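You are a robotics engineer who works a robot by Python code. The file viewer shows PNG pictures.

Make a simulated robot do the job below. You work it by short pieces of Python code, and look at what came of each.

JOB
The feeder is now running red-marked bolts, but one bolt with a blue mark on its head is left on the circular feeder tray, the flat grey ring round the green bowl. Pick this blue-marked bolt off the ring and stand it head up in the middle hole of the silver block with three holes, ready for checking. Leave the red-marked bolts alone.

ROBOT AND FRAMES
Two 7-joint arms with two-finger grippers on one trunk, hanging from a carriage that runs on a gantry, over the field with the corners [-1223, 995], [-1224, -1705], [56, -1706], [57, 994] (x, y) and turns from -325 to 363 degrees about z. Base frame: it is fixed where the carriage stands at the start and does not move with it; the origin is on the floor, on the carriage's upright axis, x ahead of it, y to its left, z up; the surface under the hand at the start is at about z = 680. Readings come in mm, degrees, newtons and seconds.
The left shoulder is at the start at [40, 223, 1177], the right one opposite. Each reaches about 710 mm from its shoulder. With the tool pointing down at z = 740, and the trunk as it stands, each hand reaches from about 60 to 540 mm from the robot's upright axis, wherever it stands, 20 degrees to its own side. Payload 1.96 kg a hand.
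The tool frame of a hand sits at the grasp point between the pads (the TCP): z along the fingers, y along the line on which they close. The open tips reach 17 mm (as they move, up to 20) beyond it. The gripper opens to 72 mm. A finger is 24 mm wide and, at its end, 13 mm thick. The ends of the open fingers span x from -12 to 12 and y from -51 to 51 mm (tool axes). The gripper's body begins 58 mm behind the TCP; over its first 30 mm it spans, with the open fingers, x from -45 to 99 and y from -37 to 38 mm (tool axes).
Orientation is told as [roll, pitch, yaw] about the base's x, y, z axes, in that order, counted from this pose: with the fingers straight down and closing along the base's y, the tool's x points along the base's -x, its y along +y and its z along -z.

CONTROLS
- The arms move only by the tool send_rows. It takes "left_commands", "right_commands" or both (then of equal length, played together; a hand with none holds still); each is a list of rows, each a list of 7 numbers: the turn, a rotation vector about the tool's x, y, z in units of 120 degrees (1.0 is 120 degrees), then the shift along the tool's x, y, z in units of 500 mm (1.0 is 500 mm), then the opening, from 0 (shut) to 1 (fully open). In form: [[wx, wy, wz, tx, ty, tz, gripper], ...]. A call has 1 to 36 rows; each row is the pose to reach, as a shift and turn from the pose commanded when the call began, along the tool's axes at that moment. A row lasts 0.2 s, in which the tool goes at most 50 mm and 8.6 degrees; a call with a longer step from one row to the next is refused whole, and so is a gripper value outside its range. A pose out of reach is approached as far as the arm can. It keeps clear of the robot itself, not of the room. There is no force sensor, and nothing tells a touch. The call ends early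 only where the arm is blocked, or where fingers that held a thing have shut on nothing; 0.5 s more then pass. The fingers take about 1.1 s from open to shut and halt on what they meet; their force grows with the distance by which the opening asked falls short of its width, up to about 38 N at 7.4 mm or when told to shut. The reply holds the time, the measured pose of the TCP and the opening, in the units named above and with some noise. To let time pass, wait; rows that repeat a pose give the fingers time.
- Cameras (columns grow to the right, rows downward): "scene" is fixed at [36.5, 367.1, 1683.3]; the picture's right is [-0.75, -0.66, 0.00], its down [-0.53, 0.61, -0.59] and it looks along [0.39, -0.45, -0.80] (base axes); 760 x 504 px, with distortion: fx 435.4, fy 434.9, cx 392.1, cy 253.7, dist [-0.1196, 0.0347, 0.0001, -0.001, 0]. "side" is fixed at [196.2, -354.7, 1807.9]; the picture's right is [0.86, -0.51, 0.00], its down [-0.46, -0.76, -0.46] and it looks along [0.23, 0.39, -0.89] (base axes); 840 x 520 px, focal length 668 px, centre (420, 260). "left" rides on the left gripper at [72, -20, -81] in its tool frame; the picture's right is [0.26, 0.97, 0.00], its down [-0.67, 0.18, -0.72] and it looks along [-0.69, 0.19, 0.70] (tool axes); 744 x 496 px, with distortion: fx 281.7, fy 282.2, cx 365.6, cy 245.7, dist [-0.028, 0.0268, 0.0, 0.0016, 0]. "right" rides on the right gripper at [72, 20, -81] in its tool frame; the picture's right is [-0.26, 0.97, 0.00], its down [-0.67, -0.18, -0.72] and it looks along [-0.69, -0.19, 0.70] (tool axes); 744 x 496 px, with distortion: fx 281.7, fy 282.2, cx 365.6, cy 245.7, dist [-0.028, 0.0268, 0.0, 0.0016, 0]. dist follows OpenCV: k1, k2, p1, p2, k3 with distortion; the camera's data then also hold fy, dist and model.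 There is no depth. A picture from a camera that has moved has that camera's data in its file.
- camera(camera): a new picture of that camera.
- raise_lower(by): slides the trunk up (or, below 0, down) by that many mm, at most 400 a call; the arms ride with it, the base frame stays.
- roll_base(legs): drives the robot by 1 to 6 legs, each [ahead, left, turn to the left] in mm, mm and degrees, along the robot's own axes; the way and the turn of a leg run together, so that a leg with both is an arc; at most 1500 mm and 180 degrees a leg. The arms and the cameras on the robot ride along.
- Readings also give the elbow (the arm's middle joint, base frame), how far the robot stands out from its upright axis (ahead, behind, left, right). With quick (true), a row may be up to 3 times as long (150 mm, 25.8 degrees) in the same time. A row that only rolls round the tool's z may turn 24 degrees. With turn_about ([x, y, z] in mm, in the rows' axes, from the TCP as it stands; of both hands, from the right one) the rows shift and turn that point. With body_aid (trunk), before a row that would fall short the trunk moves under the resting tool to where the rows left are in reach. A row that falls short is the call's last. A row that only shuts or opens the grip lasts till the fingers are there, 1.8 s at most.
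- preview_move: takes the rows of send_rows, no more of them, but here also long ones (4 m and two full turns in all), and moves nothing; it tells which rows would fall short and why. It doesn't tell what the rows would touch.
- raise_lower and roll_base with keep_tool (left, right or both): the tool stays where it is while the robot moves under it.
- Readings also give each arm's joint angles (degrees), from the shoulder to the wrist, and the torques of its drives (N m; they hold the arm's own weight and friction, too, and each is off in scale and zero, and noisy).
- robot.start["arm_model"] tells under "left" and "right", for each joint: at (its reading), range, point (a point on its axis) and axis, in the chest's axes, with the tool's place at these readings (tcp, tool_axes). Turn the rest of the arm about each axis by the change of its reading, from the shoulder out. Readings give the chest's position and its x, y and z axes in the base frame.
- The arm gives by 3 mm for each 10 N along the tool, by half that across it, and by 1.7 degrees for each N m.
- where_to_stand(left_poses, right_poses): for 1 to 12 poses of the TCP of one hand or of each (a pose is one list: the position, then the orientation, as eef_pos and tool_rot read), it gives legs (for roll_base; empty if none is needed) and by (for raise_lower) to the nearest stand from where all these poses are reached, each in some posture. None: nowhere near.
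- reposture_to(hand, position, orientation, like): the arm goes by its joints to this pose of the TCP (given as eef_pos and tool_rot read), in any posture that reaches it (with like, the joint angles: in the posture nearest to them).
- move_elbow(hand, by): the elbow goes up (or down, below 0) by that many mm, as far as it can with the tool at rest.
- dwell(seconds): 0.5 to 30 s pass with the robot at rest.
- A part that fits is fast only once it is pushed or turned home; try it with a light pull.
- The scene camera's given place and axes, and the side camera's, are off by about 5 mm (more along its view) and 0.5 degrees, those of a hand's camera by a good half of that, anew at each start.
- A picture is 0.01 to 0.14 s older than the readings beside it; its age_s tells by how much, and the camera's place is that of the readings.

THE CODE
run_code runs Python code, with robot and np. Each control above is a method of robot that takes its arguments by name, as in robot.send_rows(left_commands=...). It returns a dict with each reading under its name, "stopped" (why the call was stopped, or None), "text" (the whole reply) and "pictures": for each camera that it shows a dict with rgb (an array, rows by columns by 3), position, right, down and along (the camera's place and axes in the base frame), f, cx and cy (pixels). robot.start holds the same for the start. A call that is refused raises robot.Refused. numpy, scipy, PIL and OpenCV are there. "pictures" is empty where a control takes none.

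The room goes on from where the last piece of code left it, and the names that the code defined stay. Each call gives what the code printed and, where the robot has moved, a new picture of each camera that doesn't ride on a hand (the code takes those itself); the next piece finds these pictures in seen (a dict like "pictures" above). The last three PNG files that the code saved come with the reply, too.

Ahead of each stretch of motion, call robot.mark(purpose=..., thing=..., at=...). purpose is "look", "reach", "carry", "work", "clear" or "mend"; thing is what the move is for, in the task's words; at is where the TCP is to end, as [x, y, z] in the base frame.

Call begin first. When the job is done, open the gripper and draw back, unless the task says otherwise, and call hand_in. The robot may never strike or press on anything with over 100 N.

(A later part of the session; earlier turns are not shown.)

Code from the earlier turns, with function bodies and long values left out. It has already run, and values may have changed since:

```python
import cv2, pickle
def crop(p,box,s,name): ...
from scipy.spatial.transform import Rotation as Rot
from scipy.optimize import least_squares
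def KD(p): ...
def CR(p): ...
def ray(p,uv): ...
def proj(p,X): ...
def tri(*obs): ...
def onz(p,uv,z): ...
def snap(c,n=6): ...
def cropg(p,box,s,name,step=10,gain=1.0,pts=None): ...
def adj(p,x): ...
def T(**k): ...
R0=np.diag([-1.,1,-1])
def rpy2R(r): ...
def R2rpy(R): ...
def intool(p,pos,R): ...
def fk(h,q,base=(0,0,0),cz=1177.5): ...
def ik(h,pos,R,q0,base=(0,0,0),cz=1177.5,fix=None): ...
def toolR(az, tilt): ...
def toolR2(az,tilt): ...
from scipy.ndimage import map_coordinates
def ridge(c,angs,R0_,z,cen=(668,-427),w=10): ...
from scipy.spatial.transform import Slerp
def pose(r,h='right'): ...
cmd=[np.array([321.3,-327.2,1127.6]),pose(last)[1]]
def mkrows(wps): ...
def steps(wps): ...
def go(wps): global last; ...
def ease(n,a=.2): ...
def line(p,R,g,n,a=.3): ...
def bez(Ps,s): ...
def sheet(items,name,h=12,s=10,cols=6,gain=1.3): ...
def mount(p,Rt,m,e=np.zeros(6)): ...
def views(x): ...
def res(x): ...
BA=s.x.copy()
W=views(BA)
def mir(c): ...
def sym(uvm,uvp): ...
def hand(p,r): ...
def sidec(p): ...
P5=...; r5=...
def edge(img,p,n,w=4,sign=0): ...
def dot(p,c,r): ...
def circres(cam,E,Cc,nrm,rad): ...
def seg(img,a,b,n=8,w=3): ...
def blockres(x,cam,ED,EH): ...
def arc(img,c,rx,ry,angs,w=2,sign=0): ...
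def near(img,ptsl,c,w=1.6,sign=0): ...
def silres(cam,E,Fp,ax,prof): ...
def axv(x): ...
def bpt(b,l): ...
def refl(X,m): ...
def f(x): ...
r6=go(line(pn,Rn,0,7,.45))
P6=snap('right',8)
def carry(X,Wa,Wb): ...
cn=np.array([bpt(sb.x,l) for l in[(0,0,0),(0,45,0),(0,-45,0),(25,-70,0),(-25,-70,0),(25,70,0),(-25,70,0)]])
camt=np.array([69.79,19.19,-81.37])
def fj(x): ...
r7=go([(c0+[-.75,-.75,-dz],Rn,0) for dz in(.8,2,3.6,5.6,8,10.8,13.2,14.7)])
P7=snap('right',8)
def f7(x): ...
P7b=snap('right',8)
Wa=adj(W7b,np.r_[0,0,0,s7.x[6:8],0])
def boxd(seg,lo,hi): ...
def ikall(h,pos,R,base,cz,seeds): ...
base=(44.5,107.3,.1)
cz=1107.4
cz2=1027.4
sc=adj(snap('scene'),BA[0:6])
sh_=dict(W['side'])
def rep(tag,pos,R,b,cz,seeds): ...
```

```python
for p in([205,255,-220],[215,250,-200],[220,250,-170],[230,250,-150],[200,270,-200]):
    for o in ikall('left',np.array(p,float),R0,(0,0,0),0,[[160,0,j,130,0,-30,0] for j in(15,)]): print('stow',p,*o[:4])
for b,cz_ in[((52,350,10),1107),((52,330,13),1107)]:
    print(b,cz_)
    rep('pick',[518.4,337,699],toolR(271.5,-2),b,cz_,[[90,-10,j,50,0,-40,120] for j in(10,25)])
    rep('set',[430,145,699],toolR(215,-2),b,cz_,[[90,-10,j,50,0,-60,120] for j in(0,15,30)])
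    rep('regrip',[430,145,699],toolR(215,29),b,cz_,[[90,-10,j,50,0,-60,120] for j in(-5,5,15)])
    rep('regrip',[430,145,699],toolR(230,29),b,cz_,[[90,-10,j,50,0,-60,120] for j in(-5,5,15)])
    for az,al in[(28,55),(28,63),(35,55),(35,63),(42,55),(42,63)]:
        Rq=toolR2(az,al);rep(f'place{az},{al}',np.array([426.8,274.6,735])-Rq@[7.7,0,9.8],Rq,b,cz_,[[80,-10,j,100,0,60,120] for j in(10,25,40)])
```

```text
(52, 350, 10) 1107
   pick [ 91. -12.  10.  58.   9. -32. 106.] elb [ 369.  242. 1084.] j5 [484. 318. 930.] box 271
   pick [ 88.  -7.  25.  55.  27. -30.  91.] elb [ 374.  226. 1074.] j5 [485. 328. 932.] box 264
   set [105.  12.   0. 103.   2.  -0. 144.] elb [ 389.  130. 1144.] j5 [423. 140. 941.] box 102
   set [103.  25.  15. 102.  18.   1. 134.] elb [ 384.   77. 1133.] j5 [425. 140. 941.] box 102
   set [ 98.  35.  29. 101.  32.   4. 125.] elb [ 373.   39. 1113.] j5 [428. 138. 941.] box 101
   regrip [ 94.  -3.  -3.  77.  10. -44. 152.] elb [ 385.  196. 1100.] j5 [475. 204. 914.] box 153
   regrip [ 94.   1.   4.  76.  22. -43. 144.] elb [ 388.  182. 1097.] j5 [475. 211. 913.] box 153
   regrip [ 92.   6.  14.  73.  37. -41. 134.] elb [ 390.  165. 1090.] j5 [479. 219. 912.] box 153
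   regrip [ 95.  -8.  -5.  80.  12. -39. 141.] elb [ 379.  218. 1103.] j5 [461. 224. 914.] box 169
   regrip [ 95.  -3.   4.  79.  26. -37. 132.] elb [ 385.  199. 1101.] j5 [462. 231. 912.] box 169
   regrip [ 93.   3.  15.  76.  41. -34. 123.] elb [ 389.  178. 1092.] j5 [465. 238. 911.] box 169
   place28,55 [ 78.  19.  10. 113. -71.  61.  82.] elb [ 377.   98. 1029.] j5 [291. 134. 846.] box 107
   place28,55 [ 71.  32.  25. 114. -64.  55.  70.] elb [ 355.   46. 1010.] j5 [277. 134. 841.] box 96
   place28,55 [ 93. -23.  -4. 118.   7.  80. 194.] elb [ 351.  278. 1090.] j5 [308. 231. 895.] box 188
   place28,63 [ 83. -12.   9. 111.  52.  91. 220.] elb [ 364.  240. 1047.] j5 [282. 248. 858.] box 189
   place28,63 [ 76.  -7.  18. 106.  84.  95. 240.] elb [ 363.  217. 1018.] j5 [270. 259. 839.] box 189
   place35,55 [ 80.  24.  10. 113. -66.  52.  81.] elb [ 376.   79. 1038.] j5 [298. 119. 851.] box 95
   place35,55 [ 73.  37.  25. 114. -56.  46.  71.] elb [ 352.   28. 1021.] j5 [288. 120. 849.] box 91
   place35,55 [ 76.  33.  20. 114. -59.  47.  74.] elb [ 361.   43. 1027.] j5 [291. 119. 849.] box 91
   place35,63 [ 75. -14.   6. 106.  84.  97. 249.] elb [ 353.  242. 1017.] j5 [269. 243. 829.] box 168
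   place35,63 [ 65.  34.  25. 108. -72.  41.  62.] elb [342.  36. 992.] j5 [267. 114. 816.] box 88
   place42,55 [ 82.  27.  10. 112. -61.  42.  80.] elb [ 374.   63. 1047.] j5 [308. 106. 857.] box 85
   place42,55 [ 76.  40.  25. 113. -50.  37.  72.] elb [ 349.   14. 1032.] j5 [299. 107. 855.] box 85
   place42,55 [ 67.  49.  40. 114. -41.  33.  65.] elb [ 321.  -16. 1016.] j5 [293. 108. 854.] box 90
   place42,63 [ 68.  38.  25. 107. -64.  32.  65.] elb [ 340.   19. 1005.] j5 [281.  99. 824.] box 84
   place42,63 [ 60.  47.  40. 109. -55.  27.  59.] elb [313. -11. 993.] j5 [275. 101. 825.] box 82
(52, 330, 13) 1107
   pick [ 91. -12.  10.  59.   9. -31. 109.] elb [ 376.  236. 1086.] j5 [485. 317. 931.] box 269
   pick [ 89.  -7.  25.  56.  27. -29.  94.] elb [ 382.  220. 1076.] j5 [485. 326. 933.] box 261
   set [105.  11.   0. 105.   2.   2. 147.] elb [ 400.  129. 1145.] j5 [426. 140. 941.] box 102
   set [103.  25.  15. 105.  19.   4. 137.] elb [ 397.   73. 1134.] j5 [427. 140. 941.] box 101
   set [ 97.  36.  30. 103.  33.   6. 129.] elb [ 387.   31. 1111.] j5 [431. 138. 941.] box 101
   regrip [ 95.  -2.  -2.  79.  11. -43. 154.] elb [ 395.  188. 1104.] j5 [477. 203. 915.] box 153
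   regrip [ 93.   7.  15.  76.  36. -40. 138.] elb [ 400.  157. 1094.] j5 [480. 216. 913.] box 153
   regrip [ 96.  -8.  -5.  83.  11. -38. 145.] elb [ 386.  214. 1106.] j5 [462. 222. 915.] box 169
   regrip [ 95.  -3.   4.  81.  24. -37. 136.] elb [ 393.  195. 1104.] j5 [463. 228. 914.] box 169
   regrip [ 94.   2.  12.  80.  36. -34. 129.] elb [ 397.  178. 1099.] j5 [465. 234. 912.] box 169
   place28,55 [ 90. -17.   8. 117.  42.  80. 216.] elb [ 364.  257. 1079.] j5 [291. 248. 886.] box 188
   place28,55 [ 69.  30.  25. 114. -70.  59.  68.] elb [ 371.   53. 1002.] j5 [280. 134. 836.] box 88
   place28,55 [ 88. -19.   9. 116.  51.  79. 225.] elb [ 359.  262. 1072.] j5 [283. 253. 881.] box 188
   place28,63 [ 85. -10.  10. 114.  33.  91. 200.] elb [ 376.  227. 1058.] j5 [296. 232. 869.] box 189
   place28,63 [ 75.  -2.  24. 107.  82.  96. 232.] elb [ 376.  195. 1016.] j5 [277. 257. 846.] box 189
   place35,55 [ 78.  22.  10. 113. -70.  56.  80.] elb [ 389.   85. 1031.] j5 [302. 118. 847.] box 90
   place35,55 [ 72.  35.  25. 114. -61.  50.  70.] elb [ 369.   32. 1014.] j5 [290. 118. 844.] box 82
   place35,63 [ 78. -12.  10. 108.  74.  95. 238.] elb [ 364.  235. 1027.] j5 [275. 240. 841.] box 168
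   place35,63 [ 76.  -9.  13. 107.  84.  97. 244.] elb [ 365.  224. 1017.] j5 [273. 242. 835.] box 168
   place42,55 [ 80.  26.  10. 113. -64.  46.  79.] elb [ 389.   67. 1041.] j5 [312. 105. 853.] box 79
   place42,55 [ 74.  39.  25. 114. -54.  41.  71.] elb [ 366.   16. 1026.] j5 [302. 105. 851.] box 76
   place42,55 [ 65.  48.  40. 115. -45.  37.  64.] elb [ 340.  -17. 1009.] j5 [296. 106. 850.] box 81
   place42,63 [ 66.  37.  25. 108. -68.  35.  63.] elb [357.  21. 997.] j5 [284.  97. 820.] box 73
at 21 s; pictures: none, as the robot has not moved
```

```python
for p in([290,135,-60],[280,135,-100],[300,135,-30]):
    for o in ikall('left',np.array(p,float),R0,(0,0,0),0,[[160,-15,j,120,0,-40,0] for j in(15,30)]): print('stow',p,*o[:4])
for A_,az,al in[([450,265,770],62,35),([440,270,770],58,42)]:
  print(A_,az,al)
  for t in(0,.33,.66,1):
    rep(f'A{t}',A_,toolR2(az,al),(44.5+6*t,107.3+21*t,45*t),1107,[[90,-10,j,90,0,30,130] for j in(10,25,40)])
b=(50,128,45)
rep('pick',[518.4,339,699],toolR(271.5,-6),b,1107,[[90,-10,j,50,0,-40,120] for j in(0,20)])
rep('set',[480,165,699],toolR(232,-6),b,1107,[[90,-10,j,50,0,-40,120] for j in(0,20)])
rep('regrip',[480,165,699],toolR(232,29),b,1107,[[90,-10,j,50,0,-40,120] for j in(0,20)])
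```

```text
stow [290, 135, -60] [170.  15.  37. 126.  30. -51.  12.] [106. 276. 248.] [237. 146. 157.] [290. 135. 113.]
stow [290, 135, -60] [170.  15.  37. 126.  30. -51.  12.] [106. 276. 248.] [237. 146. 157.] [290. 135. 113.]
stow [280, 135, -100] [170.   9.  30. 132.  17. -42.  17.] [109. 250. 251.] [236. 148. 125.] [280. 135.  73.]
stow [280, 135, -100] [170.  10.  31. 132.  18. -42.  17.] [111. 253. 251.] [236. 148. 125.] [280. 135.  73.]
stow [300, 135, -30] [170.  17.  40. 120.  37. -57.   7.] [105. 280. 247.] [242. 142. 181.] [300. 135. 143.]
stow [300, 135, -30] [170.  17.  40. 120.  37. -57.   7.] [105. 280. 247.] [242. 142. 181.] [300. 135. 143.]
[450, 265, 770] 62 35
   A0 [ 95. -23.  38.  67.  12.   0. 132.] elb [ 319.    2. 1104.] j5 [385. 142. 969.] box 134
   A0 [ 93. -21.  42.  67.  15.   1. 128.] elb [ 322.   -6. 1097.] j5 [386. 142. 969.] box 134
   A0.33 [108. -20.  18.  88.  -4.  13. 154.] elb [ 347.   65. 1156.] j5 [397. 150. 975.] box 139
   A0.33 [103.  -9.  31.  88.   7.  13. 142.] elb [ 373.   29. 1140.] j5 [399. 148. 974.] box 138
   A0.33 [ 99.  -3.  39.  88.  14.  14. 134.] elb [ 384.    8. 1125.] j5 [401. 146. 974.] box 137
   A0.66 [112.  -8.  11. 105.  -6.  26. 156.] elb [ 388.  108. 1177.] j5 [408. 161. 979.] box 141
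   A0.66 [108.   5.  24. 105.   5.  26. 145.] elb [ 422.   65. 1162.] j5 [412. 156. 977.] box 141
   A0.66 [ 99.  19.  40. 105.  17.  28. 132.] elb [ 446.   15. 1126.] j5 [417. 151. 975.] box 139
   A1 [112.  17.  10. 121.  -4.  39. 145.] elb [ 458.  121. 1175.] j5 [425. 164. 977.] box 141
   A1 [106.  34.  25. 121.   9.  39. 134.] elb [ 488.   61. 1145.] j5 [429. 157. 973.] box 141
   A1 [ 97.  45.  40. 120.  18.  40. 125.] elb [ 498.   17. 1111.] j5 [432. 152. 970.] box 139
[440, 270, 770] 58 42
   A0 [ 95. -23.  36.  73.   7.  13. 137.] elb [ 319.    1. 1105.] j5 [368. 135. 956.] box 122
   A0 [ 91. -18.  43.  73.  12.  14. 129.] elb [ 326.  -15. 1092.] j5 [370. 133. 956.] box 120
   A0.33 [107. -23.  17.  92.  -4.  26. 160.] elb [ 340.   75. 1153.] j5 [377. 149. 964.] box 131
   A0.33 [103. -12.  28.  92.   4.  26. 147.] elb [ 368.   38. 1138.] j5 [381. 144. 962.] box 128
   A0.33 [ 97.  -3.  39.  92.  10.  27. 136.] elb [ 385.    6. 1117.] j5 [384. 139. 960.] box 125
   A0.66 [110. -13.  10. 108.  -6.  39. 164.] elb [ 376.  125. 1169.] j5 [387. 161. 967.] box 133
   A0.66 [105.   4.  24. 108.   3.  39. 147.] elb [ 422.   69. 1150.] j5 [394. 152. 963.] box 132
   A0.66 [ 96.  19.  39. 108.  12.  40. 132.] elb [ 447.   16. 1113.] j5 [400. 143. 958.] box 127
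   A1 [108.  13.  10. 122.  -7.  52. 148.] elb [ 453.  136. 1160.] j5 [407. 162. 962.] box 133
   A1 [101.  33.  25. 122.   0.  52. 131.] elb [ 489.   66. 1127.] j5 [413. 148. 955.] box 129
   A1 [ 91.  45.  40. 122.   6.  52. 118.] elb [ 497.   15. 1091.] j5 [415. 139. 948.] box 119
   pick [ 92.  -1.   5.  60.   1. -27. 134.] elb [ 416.  188. 1089.] j5 [497. 292. 930.] box 238
   pick [ 90.   5.  19.  59.  17. -26. 120.] elb [ 429.  174. 1082.] j5 [493. 299. 931.] box 232
   set [105.  18.   3. 106.   5.   8. 156.] elb [ 467.  116. 1144.] j5 [473. 149. 940.] box 111
   set [101.  34.  20. 106.  22.  10. 145.] elb [ 490.   60. 1125.] j5 [476. 149. 940.] box 111
   regrip [ 94.   6.   1.  76.  10. -47. 162.] elb [ 438.  165. 1099.] j5 [508. 226. 915.] box 188
   regrip [ 91.  14.  20.  71.  39. -43. 142.] elb [ 455.  140. 1085.] j5 [504. 243. 913.] box 191
at 21 s; pictures: none, as the robot has not moved
```

```python
R7=pose(r7)[1];cmd[:]=[Wa['position']-R7@camt,R7];print(cmd[0])
A=np.array([452,268,768.]);RA_=toolR2(62,36)
c0=cmd[0].copy();sl=Slerp([0,1],Rot.from_matrix([cmd[1],RA_]));es=ease(10,.35)
wps=[(bez([c0,c0+[0,0,35],A],s_),sl(min(1,s_)).as_matrix(),(0 if s_<.2 else 16/72)) for s_ in es]
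pl,Rl=pose(r7,'left');dl=np.array([44.5+268,107.3+168,1107.4-100])-pl
lrows=[[0,0,0]+[float(v) for v in Rl.T@dl*s_/500]+[1] for s_ in es]
pv=robot.preview_move(right_commands=mkrows(wps),left_commands=lrows)['text'];print(steps(wps),pv)
if pv.startswith('every row is in reach'):
    robot.mark(purpose='mend',thing='blue-marked bolt that slipped onto the table',at=[518,339,699])
    r8=robot.send_rows(right_commands=mkrows(wps),left_commands=lrows);print(r8['text']);cmd[:]=[A.copy(),RA_.copy()]
```

```text
[417.89 266.44 726.02]
(np.float64(8.800548697743842), np.float64(5.248376358922796)) every row is in reach
clock: 23.7
left_eef_pos: [311.5, 274.8, 1005.2]
left_tool_rot: [-0.1, 0.1, 0.0]
left_finger_gap: 71.8
left_joint angles: [165.6, 24.5, 37.6, 136.8, 37.7, -39.7, 9.0]
left_joint torques: [9.46, -0.13, 3.48, -3.73, 0.26, -0.26, -0.23]
left_elbow: [167.1, 424.9, 1336.2]
right_eef_pos: [451.0, 266.3, 771.0]
right_tool_rot: [0.0, 36.1, -118.2]
right_finger_gap: 16.0
right_joint angles: [84.0, -13.8, 57.9, 65.1, 25.9, 6.3, 111.0]
right_joint torques: [12.23, -0.8, 6.05, -2.12, -1.16, 0.32, -0.09]
right_elbow: [327.8, -31.8, 1067.7]
left joints allow a turn about the tool's z of: [180.0, -160.0]
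right joints allow a turn about the tool's z of: [150.0, -300.0]
trunk travel left (down, up): [-430.0, 410.0]
robot x, y, heading: [44.3, 107.7, 0.0]
stands out: [451.0, 94.0, 385.0, 284.0]
chest position: [44.5, 107.4, 1107.3]
chest axes: [[1.0, 0.0019, 0.0], [-0.0019, 1.0, 0.0001], [0.0, -0.0001, 1.0]]
at 24 s; pictures: scene, side
```

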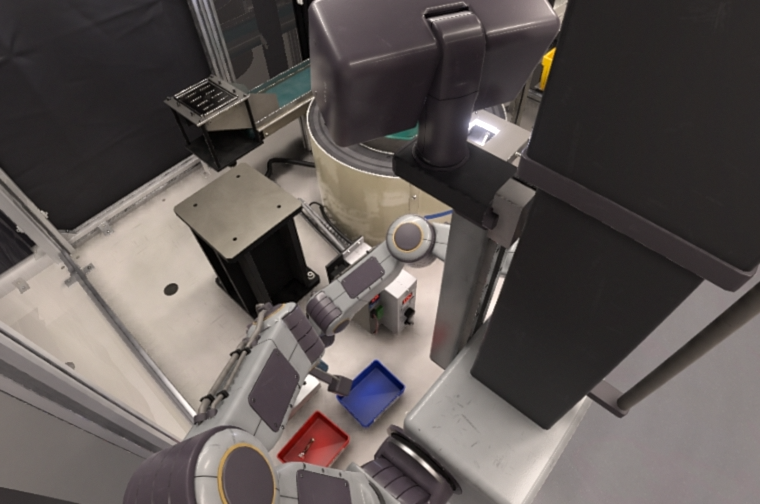

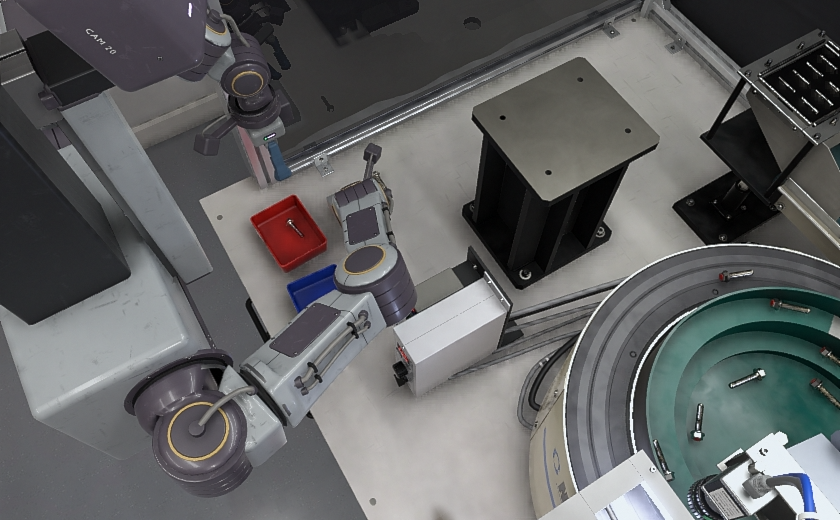

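```python
P8=snap('right');W8=hand(P8,r8)
r9=robot.roll_base(legs=[[11,20,45]],keep_tool='right');print(r9['text'])
P9=snap('right');W9=hand(P9,r9)
BF=np.array([518.2,353.5,688.5]);BT=np.array([519,314.2,684.])
cropg(W9,(0,0,744,496),2,'a.png',50,1.2,proj(W9,np.r_[cn,[BF,BT]]))
```

```text
clock: 30.6
left_eef_pos: [117.4, 437.4, 1005.4]
left_tool_rot: [0.0, -0.1, 45.4]
left_finger_gap: 71.8
left_joint angles: [165.6, 24.5, 37.6, 136.8, 37.7, -39.7, 9.0]
left_joint torques: [9.79, -1.16, 3.65, -3.13, 0.22, -0.26, -0.14]
left_elbow: [-91.0, 438.5, 1339.5]
right_eef_pos: [450.2, 267.9, 770.9]
right_tool_rot: [-0.2, 36.1, -118.1]
right_finger_gap: 16.0
right_joint angles: [93.6, 49.1, 44.2, 119.8, 17.6, 40.7, 120.2]
right_joint torques: [9.84, 0.2, 5.34, 0.23, -0.98, 0.37, -0.15]
right_elbow: [492.7, 6.1, 1098.7]
trunk travel left (down, up): [-430.0, 410.0]
robot x, y, heading: [43.0, 127.3, 45.4]
stands out: [416.0, 94.0, 385.0, 480.0]
chest position: [45.9, 128.7, 1107.2]
chest axes: [[0.7028, 0.7114, -0.0001], [-0.7114, 0.7028, 0.0], [0.0001, 0.0, 1.0]]
at 31 s; pictures: scene, side, a.png
```

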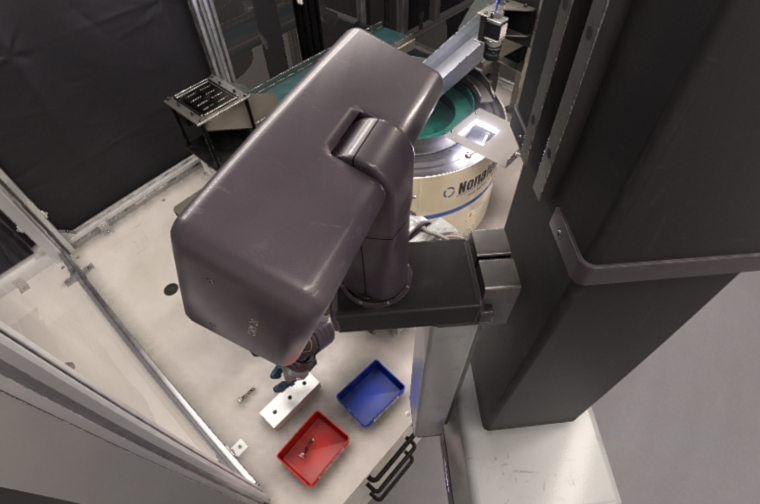

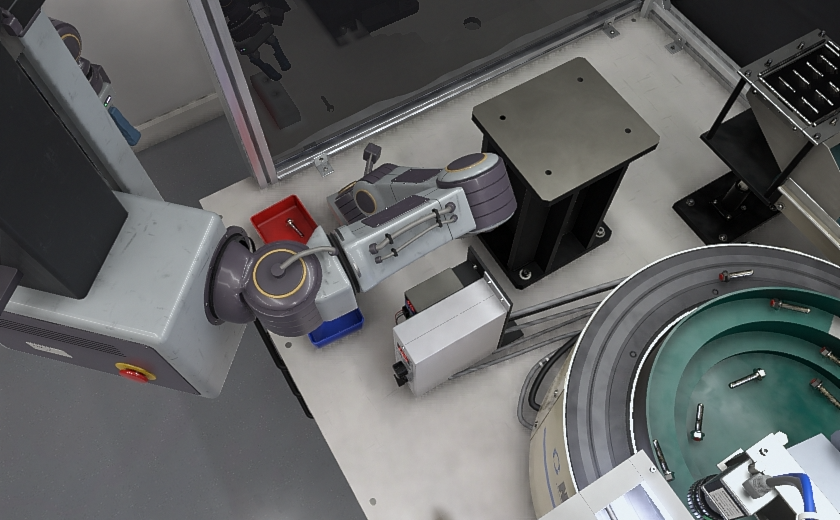

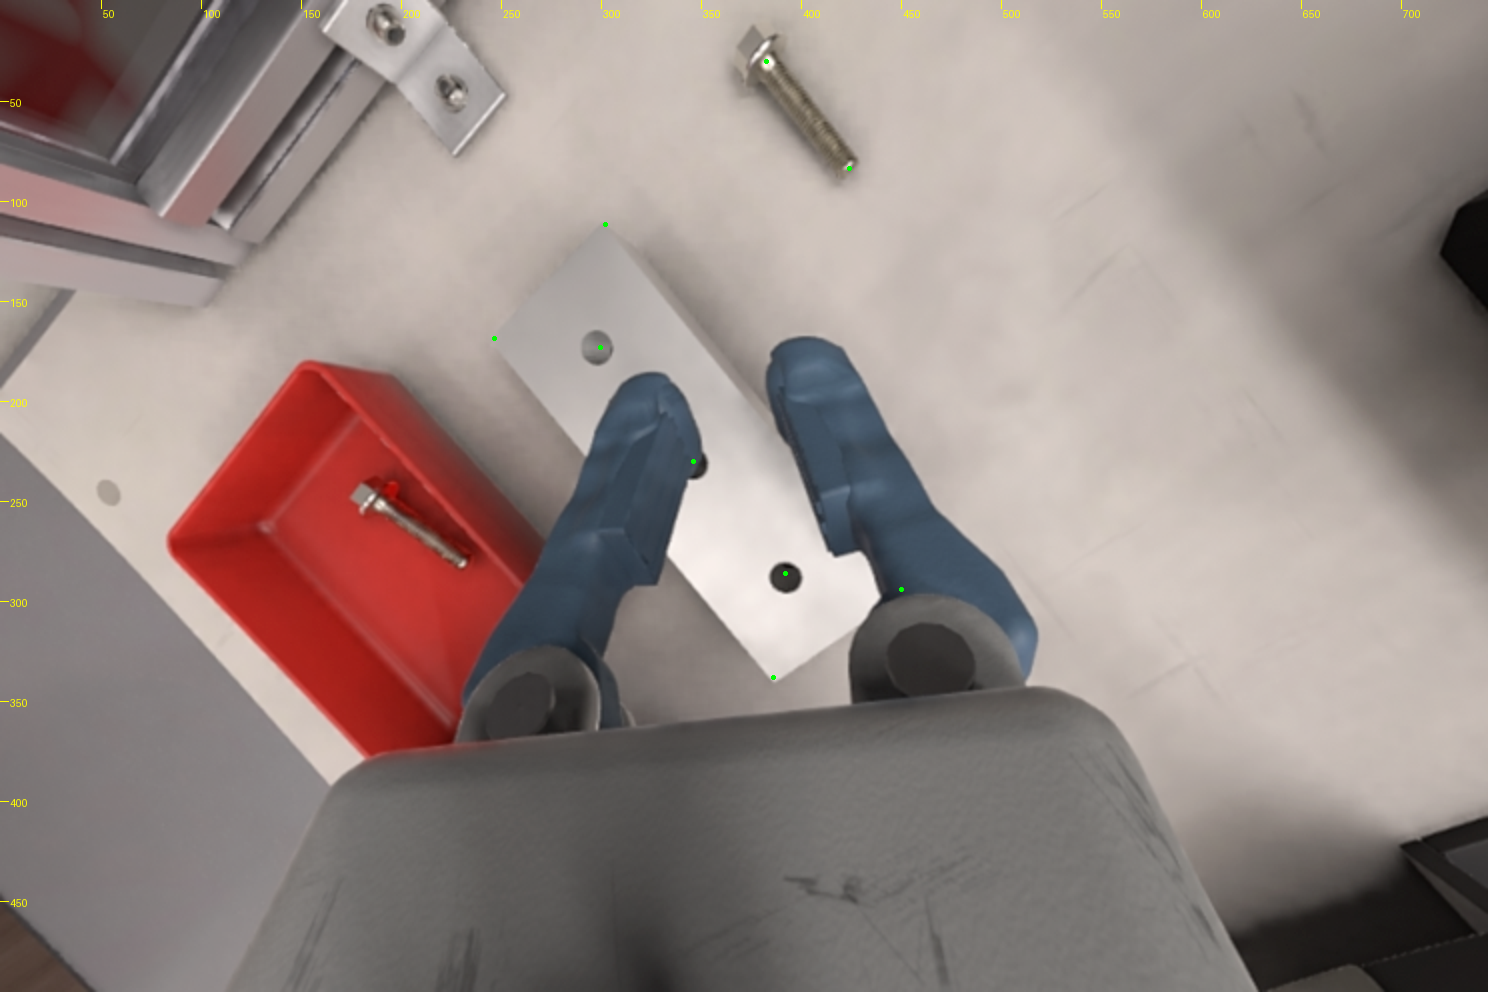

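```python
MR=BA[18:24].copy();MR[:3]+=1.8*np.array([-.62,-.17,.77]);camt=np.array([69.79,19.19,-81.37])+1.8*np.array([-.62,-.17,.77])
def fitblock(Wc,mask=None,b0=None,show=None):
    # block pose from its top edges and holes; skips what the blue fingers / gripper body hide
    g=Wc['rgb'].mean(2);a=Wc['rgb'].astype(float);blue=cv2.dilate(((a[...,2]-a[...,0])>12).astype(np.uint8),np.ones((13,13),np.uint8))>0
    yy,xx=np.mgrid[:496,:744];blue|=(yy>335)|((xx-466)**2+(yy-338)**2<50**2)|((xx-263)**2+(yy-358)**2<44**2)
    if mask is not None: blue|=mask
    b=np.r_[426.5,274.3,710.5,-.2,5,0.05] if b0 is None else b0.copy();Z=np.array([0,0,1.])
    def ok(p): return 6<p[0]<738 and 6<p[1]<490 and not blue[int(p[1]),int(p[0])]
    def con(p,n): n=np.array(n)/np.linalg.norm(n);return abs(map_coordinates(g,[[p[1]+2*n[1]],[p[0]+2*n[0]]],order=1)[0]-map_coordinates(g,[[p[1]-2*n[1]],[p[0]-2*n[0]]],order=1)[0])
    for w in(6,2.5,1.8):
        ed={};hs={}
        for k,(p0,p1,n) in{'x+':((25,-66),(25,66),34),'x-':((-25,-66),(-25,66),34),'y+':((-22,70),(22,70),14),'y-':((-22,-70),(22,-70),14)}.items():
            U=proj(Wc,[bpt(b,(*l,0)) for l in np.linspace(p0,p1,n)]);d=U[-1]-U[0];nn=[-d[1],d[0]]
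            ed[k]=[e for e in[edge(g,p,nn,w) for p in U if ok(p)] if con(e,nn)>9]
        for y in(-45,0,45):
            c=proj(Wc,bpt(b,(0,y,0)))[0];U=proj(Wc,[bpt(b,(5*np.cos(t),y+5*np.sin(t),0)) for t in np.arange(0,6.28,.3)])
            hs[y]=[e for e in[edge(g,p,p-c,w,1) for p in U if ok(p)] if con(e,e-c)>9]
        s_=least_squares(lambda x:np.concatenate([blockres(x,Wc,ed,[]),[x[4]-5,2*(x[5]-.05)]]+[circres(Wc,hs[y],bpt(x,(0,y,0)),Z,x[4]) for y in hs]),b,loss='cauchy',f_scale=.5 if w>3 else .15);b=s_.x
    return b,np.median(np.abs(s_.fun)),len(s_.fun)
yy,xx=np.mgrid[:496,:744];bm=((xx-352)**2+(yy-181)**2<32**2)|((xx-372)**2+(yy-214)**2<19**2)
for nm,p,r_,m in[('5',P5,r5,bm),('6',P6,r6,bm),('7',P7,r7,None),('8',P8,r8,None),('9',P9,r9,None)]:
    Wc=hand(p,r_);b,e,n=fitblock(Wc,m);ps,R_=pose(r_);print(nm,b,round(e,2),n,'via reading',b[:3]-Wc['position']+ps+R_@camt)
W9=hand(P9,r9);cropg(W9,(355,0,445,100),10,'a.png',5,1.0)
```

```text
5 [426.84 275.15 708.62  -0.13   4.93   0.15] 0.03 39 via reading [426.97 274.41 709.89]
6 [426.12 274.32 710.27  -0.16   5.09   0.08] 0.03 74 via reading [426.08 273.96 708.95]
7 [427.28 275.48 710.94  -0.18   5.02   0.06] 0.04 99 via reading [426.64 273.51 710.23]
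8 [427.18 275.01 709.97  -0.07   4.97   0.07] 0.06 97 via reading [426.64 273.33 710.64]
9 [426.34 274.16 711.2   -0.14   4.98   0.06] 0.04 94 via reading [426.58 273.93 710.82]
at 31 s; pictures: a.png
```

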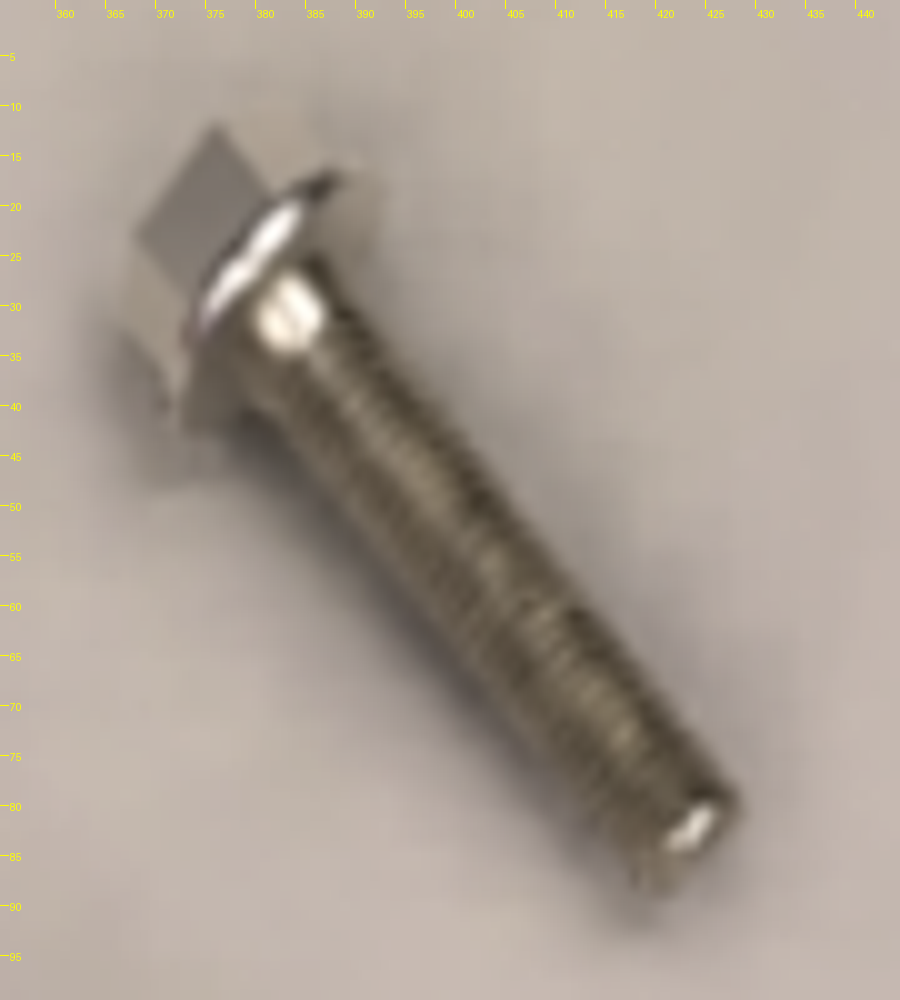

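```python
HO=np.array([426.7,274.3,710.1])
def anchor(p,r_,m=None):
    Wc=hand(p,r_);b,e,n=fitblock(Wc,m);Wc['position']=Wc['position']+HO-b[:3];print('anchor',b,round(e,2),n);return Wc
A9=anchor(P9,r9);A7=anchor(P7b,r7)
print(tri((A9,(382.7,29.8)),(A7,(353.5,60))),tri((A9,(424.3,84.3)),(A7,(407,79.7))))
BF=onz(A9,(382.7,29.8),688.55);BT=onz(A9,(424.3,84.3),684.05);print(BF,BT,np.linalg.norm(BF-BT))
azb=np.degrees(np.arctan2(*(BT-BF)[[1,0]]))%360;print(azb)
def grasp(F,az,th,xf,z):
    R_=toolR(az,th);zt=(F[2]-z-R_[2,0]*xf)/R_[2,2];return F-R_@[xf,0,zt],R_,zt
Gb,Rb,zt=grasp(BF,azb,-5,15.8,699.0);print(Gb,zt,'camera corner',Gb+Rb@[105,20,-92])
cmd[:]=[A9['position']-pose(r9)[1]@camt,pose(r9)[1]];print(cmd[0],pose(r9)[0]);cmd[0]=(cmd[0]*2+pose(r9)[0])/3
c0=cmd[0].copy();sl=Slerp([0,1],Rot.from_matrix([cmd[1],Rb]));G1=Gb+[0,0,4]
wps=[(bez([c0,G1+[0,-10,70],G1+[0,0,55],G1],s_),sl(min(1,s_/.72)).as_matrix(),16/72) for s_ in ease(15,.3)]
print(steps(wps),robot.preview_move(right_commands=mkrows(wps))['text'])
print(np.array([np.r_[w[0],(w[0]+w[1]@[105,20,-92])[1]] for w in wps]).round())
```

```text
anchor [426.34 274.16 711.2   -0.14   4.98   0.06] 0.04 94
anchor [427.28 275.5  710.92  -0.19   5.03   0.06] 0.04 99
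(array([517.37, 352.59, 689.1 ]), array([0.15, 0.15])) (array([517.88, 313.07, 685.06]), array([0.15, 0.15]))
[517.59 352.72 688.55] [518.05 313.45 684.05] 39.532805273068284
270.67618859569353
[517.78 335.95 699.  ] 11.872238186037626 camera corner [536.64 432.76 799.8 ]
[450.32 268.27 770.18] [450.2 267.9 770.9]
(np.float64(16.28230789501979), np.float64(5.5368185030597505)) every row is in reach
[[452. 270. 770. 289.]
 [458. 275. 771. 298.]
 [468. 283. 771. 312.]
 [479. 293. 770. 331.]
 [491. 305. 768. 354.]
 [500. 314. 765. 374.]
 [507. 321. 761. 391.]
 [512. 326. 755. 407.]
 [515. 330. 748. 420.]
 [517. 333. 739. 430.]
 [517. 335. 727. 432.]
 [518. 336. 718. 432.]
 [518. 336. 710. 433.]
 [518. 336. 705. 433.]
 [518. 336. 703. 433.]]
at 31 s; pictures: scene, side
```

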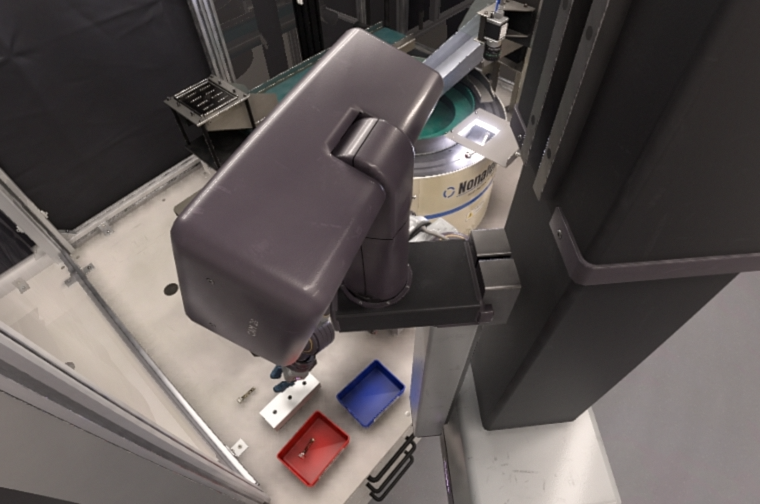

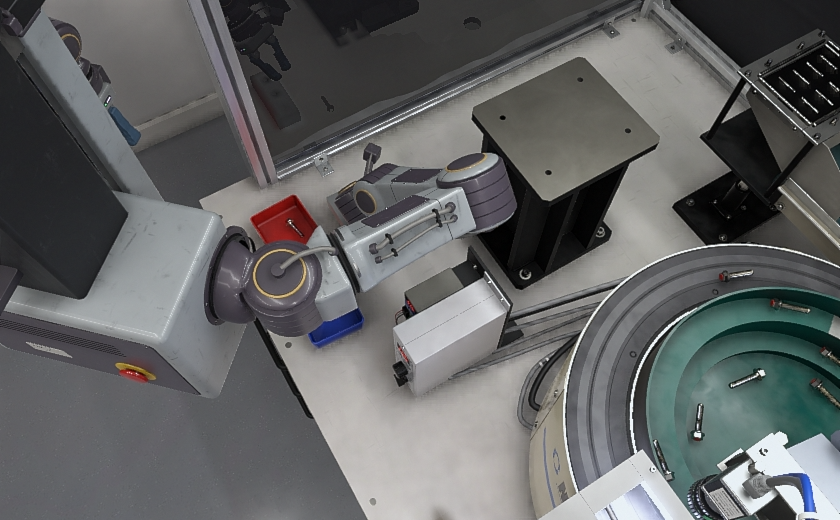

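```python
r10=go(wps)
P10=snap('right');W10=hand(P10,r10);A10=anchor(P10,r10,bm)
ub=(BF-BT)/np.linalg.norm(BF-BT);pts=np.array([BF+7.7*ub,BF,BT])
print('tcp by picture',A10['position']-pose(r10)[1]@camt)
cropg(A10,(0,0,744,496),2,'a.png',50,1.2,proj(A10,cn))
cropg(A10,(305,135,435,275),7,'b.png',10,1.3,proj(A10,pts))
```

```text
cmd [517.78 335.95 703.  ] [ -0.     5.   -89.32]
clock: 33.9
right_eef_pos: [518.1, 336.3, 702.4]
right_tool_rot: [0.1, 5.0, -89.3]
right_finger_gap: 16.0
right_joint angles: [85.8, 11.9, 40.1, 55.5, 37.7, -21.1, 101.9]
right_joint torques: [13.89, -0.16, 3.36, -3.7, -0.31, 0.17, -0.1]
right_elbow: [441.4, 157.9, 1064.2]
right joints allow a turn about the tool's z of: [130.0, -360.0]
trunk travel left (down, up): [-430.0, 410.0]
robot x, y, heading: [43.0, 127.3, 45.4]
stands out: [564.0, 94.0, 384.0, 331.0]
chest position: [46.0, 128.8, 1107.2]
chest axes: [[0.7028, 0.7114, 0.0], [-0.7114, 0.7028, 0.0], [0.0, 0.0, 1.0]]
anchor [426.5  274.25 709.99   0.08   4.89   0.05] 0.04 60
tcp by picture [518.2  336.33 702.9 ]
at 34 s; pictures: scene, side, a.png, b.png
```

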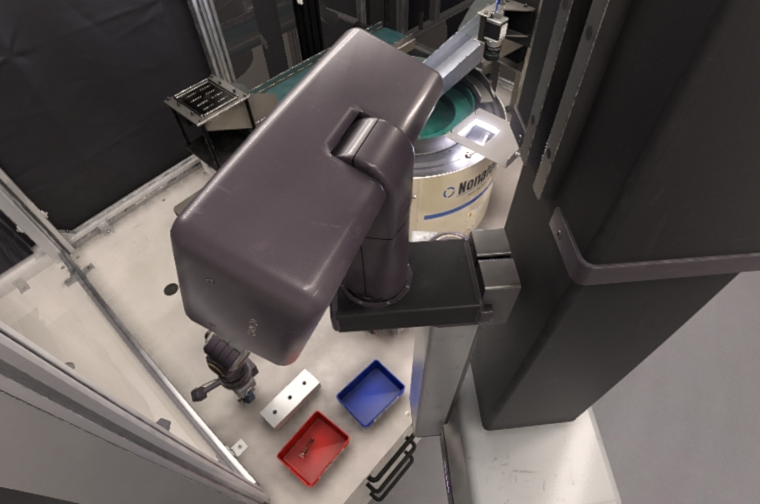

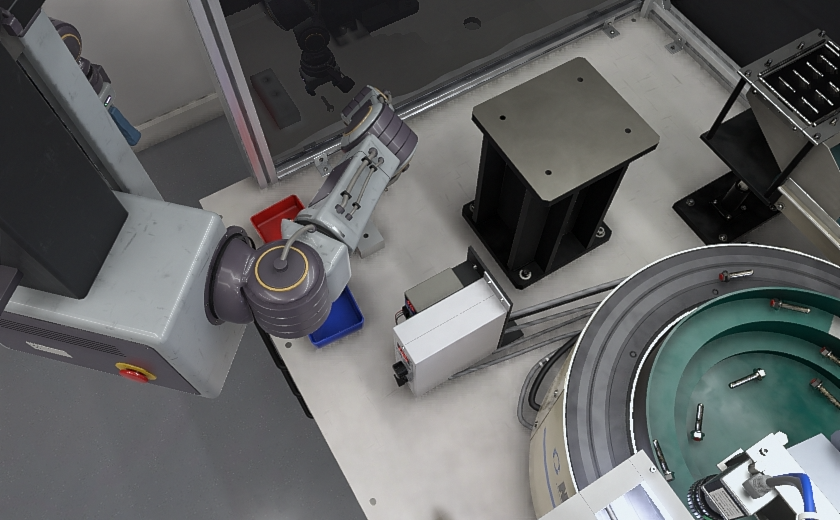

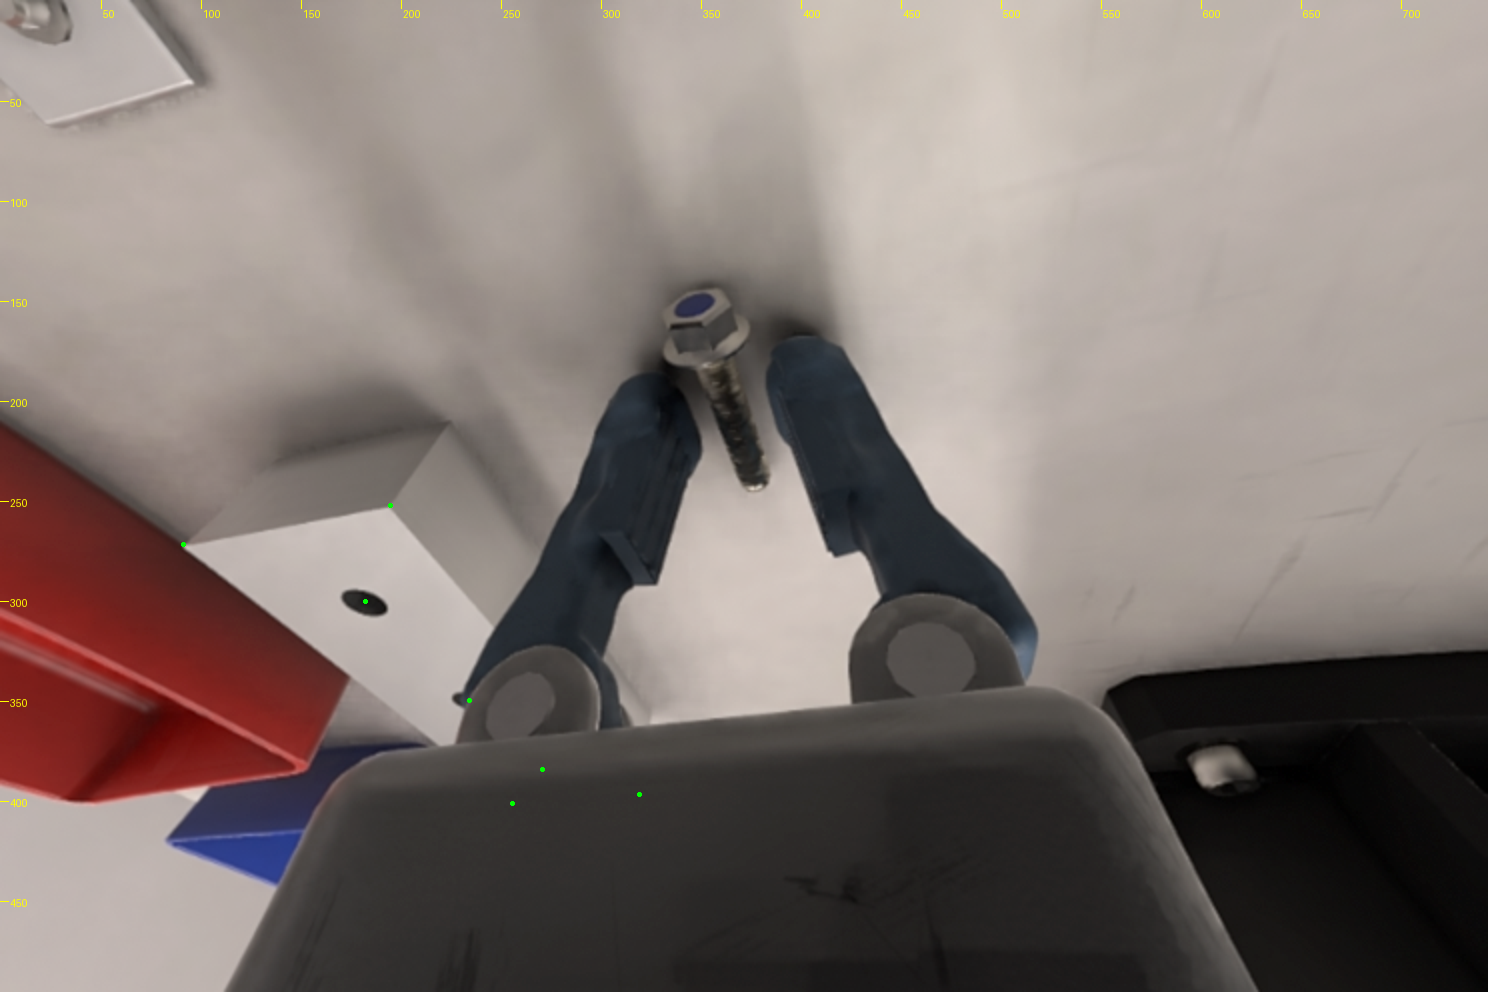

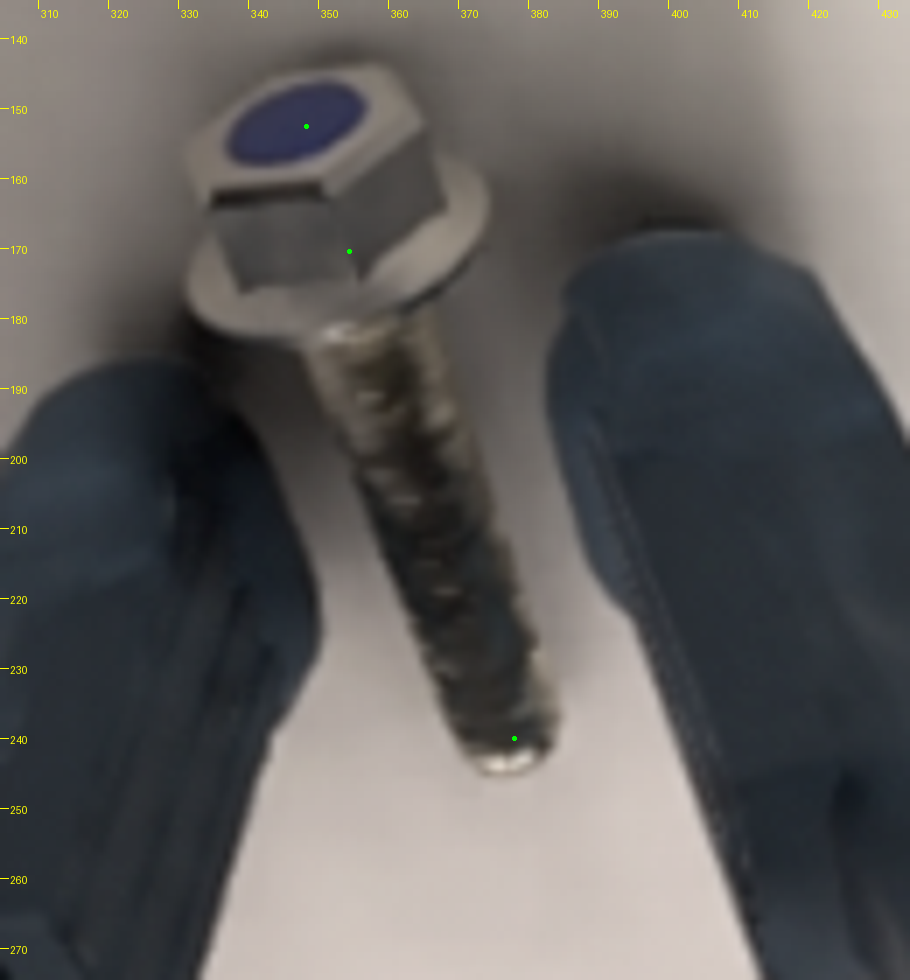

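```python
Gb2=Gb+[-.3,0,-.2];gl=3.5/72
r11=go([(Gb2+[0,0,2],Rb,16/72),(Gb2+[0,0,.4],Rb,16/72),(Gb2,Rb,16/72),(Gb2,Rb,gl)])
P11=snap('right');A11=anchor(P11,r11,bm)
print('tcp by picture',A11['position']-pose(r11)[1]@camt)
cropg(A11,(305,135,435,275),7,'b.png',10,1.5,proj(A11,pts))
```

```text
cmd [517.48 335.95 698.8 ] [ -0.     5.   -89.32]
clock: 35.1
right_eef_pos: [518.9, 335.9, 699.2]
right_tool_rot: [0.0, 5.0, -89.3]
right_finger_gap: 7.7
right_joint angles: [84.9, 11.5, 39.9, 54.2, 37.3, -21.5, 101.7]
right_joint torques: [13.41, -0.21, 2.92, -2.97, -0.21, 0.34, -0.1]
right_elbow: [436.1, 157.1, 1060.1]
right joints allow a turn about the tool's z of: [140.0, -360.0]
trunk travel left (down, up): [-430.0, 410.0]
robot x, y, heading: [43.0, 127.3, 45.4]
stands out: [565.0, 94.0, 384.0, 329.0]
chest position: [46.0, 128.8, 1107.2]
chest axes: [[0.7028, 0.7114, 0.0], [-0.7114, 0.7028, 0.0], [0.0, 0.0, 1.0]]
anchor [425.94 273.43 708.64  -0.03   4.9    0.05] 0.04 57
tcp by picture [518.81 336.84 699.19]
at 35 s; pictures: scene, side, b.png
```

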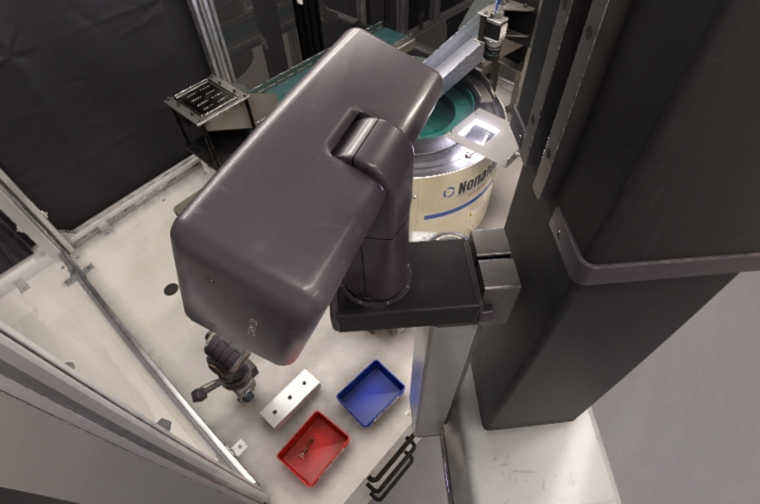

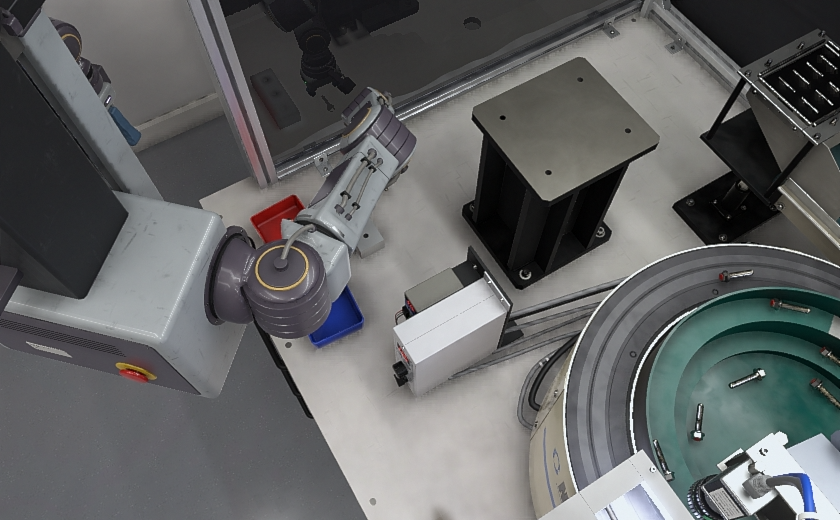

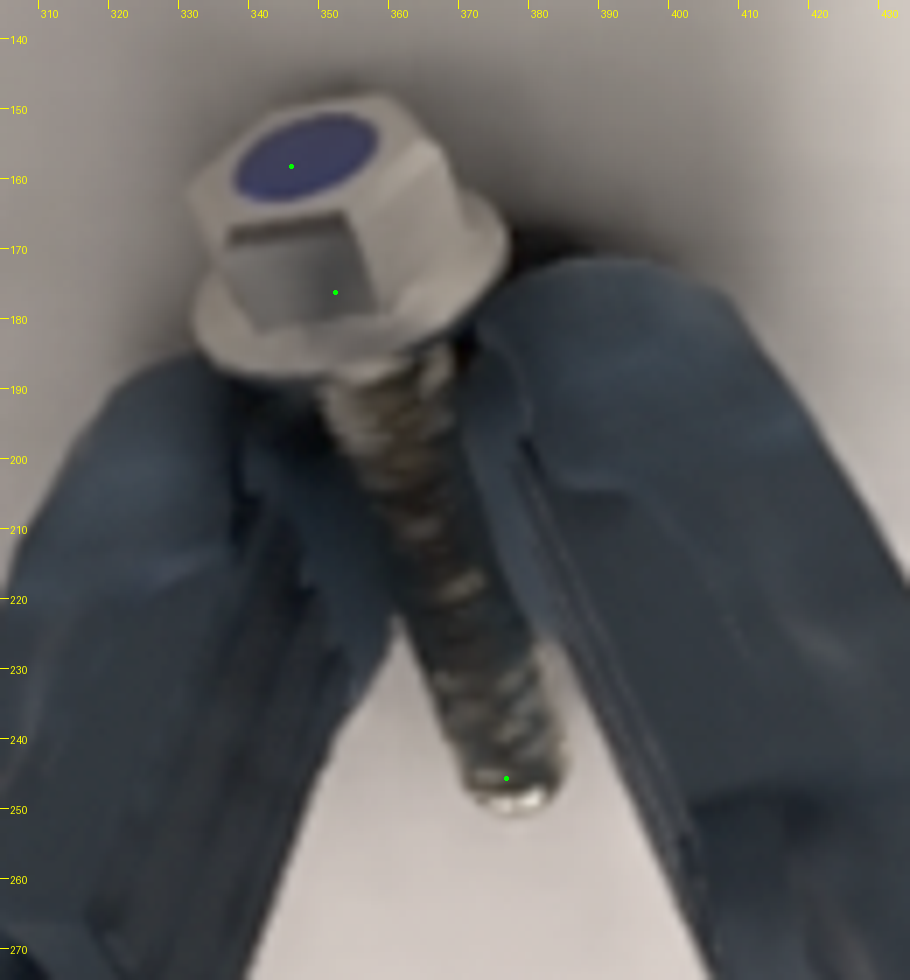

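```python
AZ2=238;Rs=toolR(AZ2,-5);Sp=np.array([500,200,699.3]);c0=cmd[0].copy()
wps=[];ctrl=[c0,c0+[0,0,12],[515,265,716],Sp+[0,0,12],Sp]
for t in np.linspace(0,1,15)[1:]:
    p=bez(ctrl,t);w=(c0[1]-p[1])/(c0[1]-Sp[1]);wps.append((p,toolR(azb+(AZ2-azb)*w,-5),gl))
wps+=[(Sp,Rs,gl),(Sp,Rs,16/72)]
Ft=Rb.T@(BF-(A11['position']-pose(r11)[1]@camt));Ft[1]=0;print(Ft)
F2=Sp+Rs@Ft;F2[2]=688.55
for s_ in ease(7,.3):
    g_,R_,zt=grasp(F2,AZ2,-5+34.5*s_,Ft[0]+(15.8-Ft[0])*s_,699.3+3.4*min(1,.45+2*s_));wps.append((g_,R_,16/72))
pv=robot.preview_move(right_commands=mkrows(wps))['text'];print(steps(wps),pv)
if pv.startswith('every row is in reach'):
    r12=go(wps)
    P12=snap('right');W12=hand(P12,r12)
    u2=np.array([-np.cos(np.radians(AZ2)),-np.sin(np.radians(AZ2)),.113]);u2/=np.linalg.norm(u2);pts=np.array([F2+7.7*u2,F2,F2-40*u2])
    cropg(W12,(0,0,744,496),2,'a.png',50,1.2,proj(W12,cn))
    cropg(W12,(305,135,435,275),7,'b.png',10,1.4,proj(W12,pts))
```

```text
[14.9   0.   11.99]
(np.float64(14.62209413135785), np.float64(7.0339805825242765)) every row is in reach
cmd [503.04 204.87 702.7 ] [   0.   -29.5 -122. ]
clock: 40.7
right_eef_pos: [503.0, 204.5, 701.8]
right_tool_rot: [-0.2, -29.4, -121.8]
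right_finger_gap: 16.0
right_joint angles: [79.3, 5.7, 25.6, 40.7, 61.2, -52.7, 116.8]
right_joint torques: [13.38, -0.4, 1.34, -3.9, 0.6, -0.22, -0.06]
right_elbow: [419.6, 168.5, 1033.5]
right joints allow a turn about the tool's z of: [70.0, -360.0]
trunk travel left (down, up): [-430.0, 410.0]
robot x, y, heading: [43.0, 127.3, 45.4]
stands out: [517.0, 94.0, 384.0, 308.0]
chest position: [46.0, 128.7, 1107.2]
chest axes: [[0.7028, 0.7114, 0.0], [-0.7114, 0.7028, -0.0001], [0.0, 0.0, 1.0]]
at 41 s; pictures: scene, side, a.png, b.png
```

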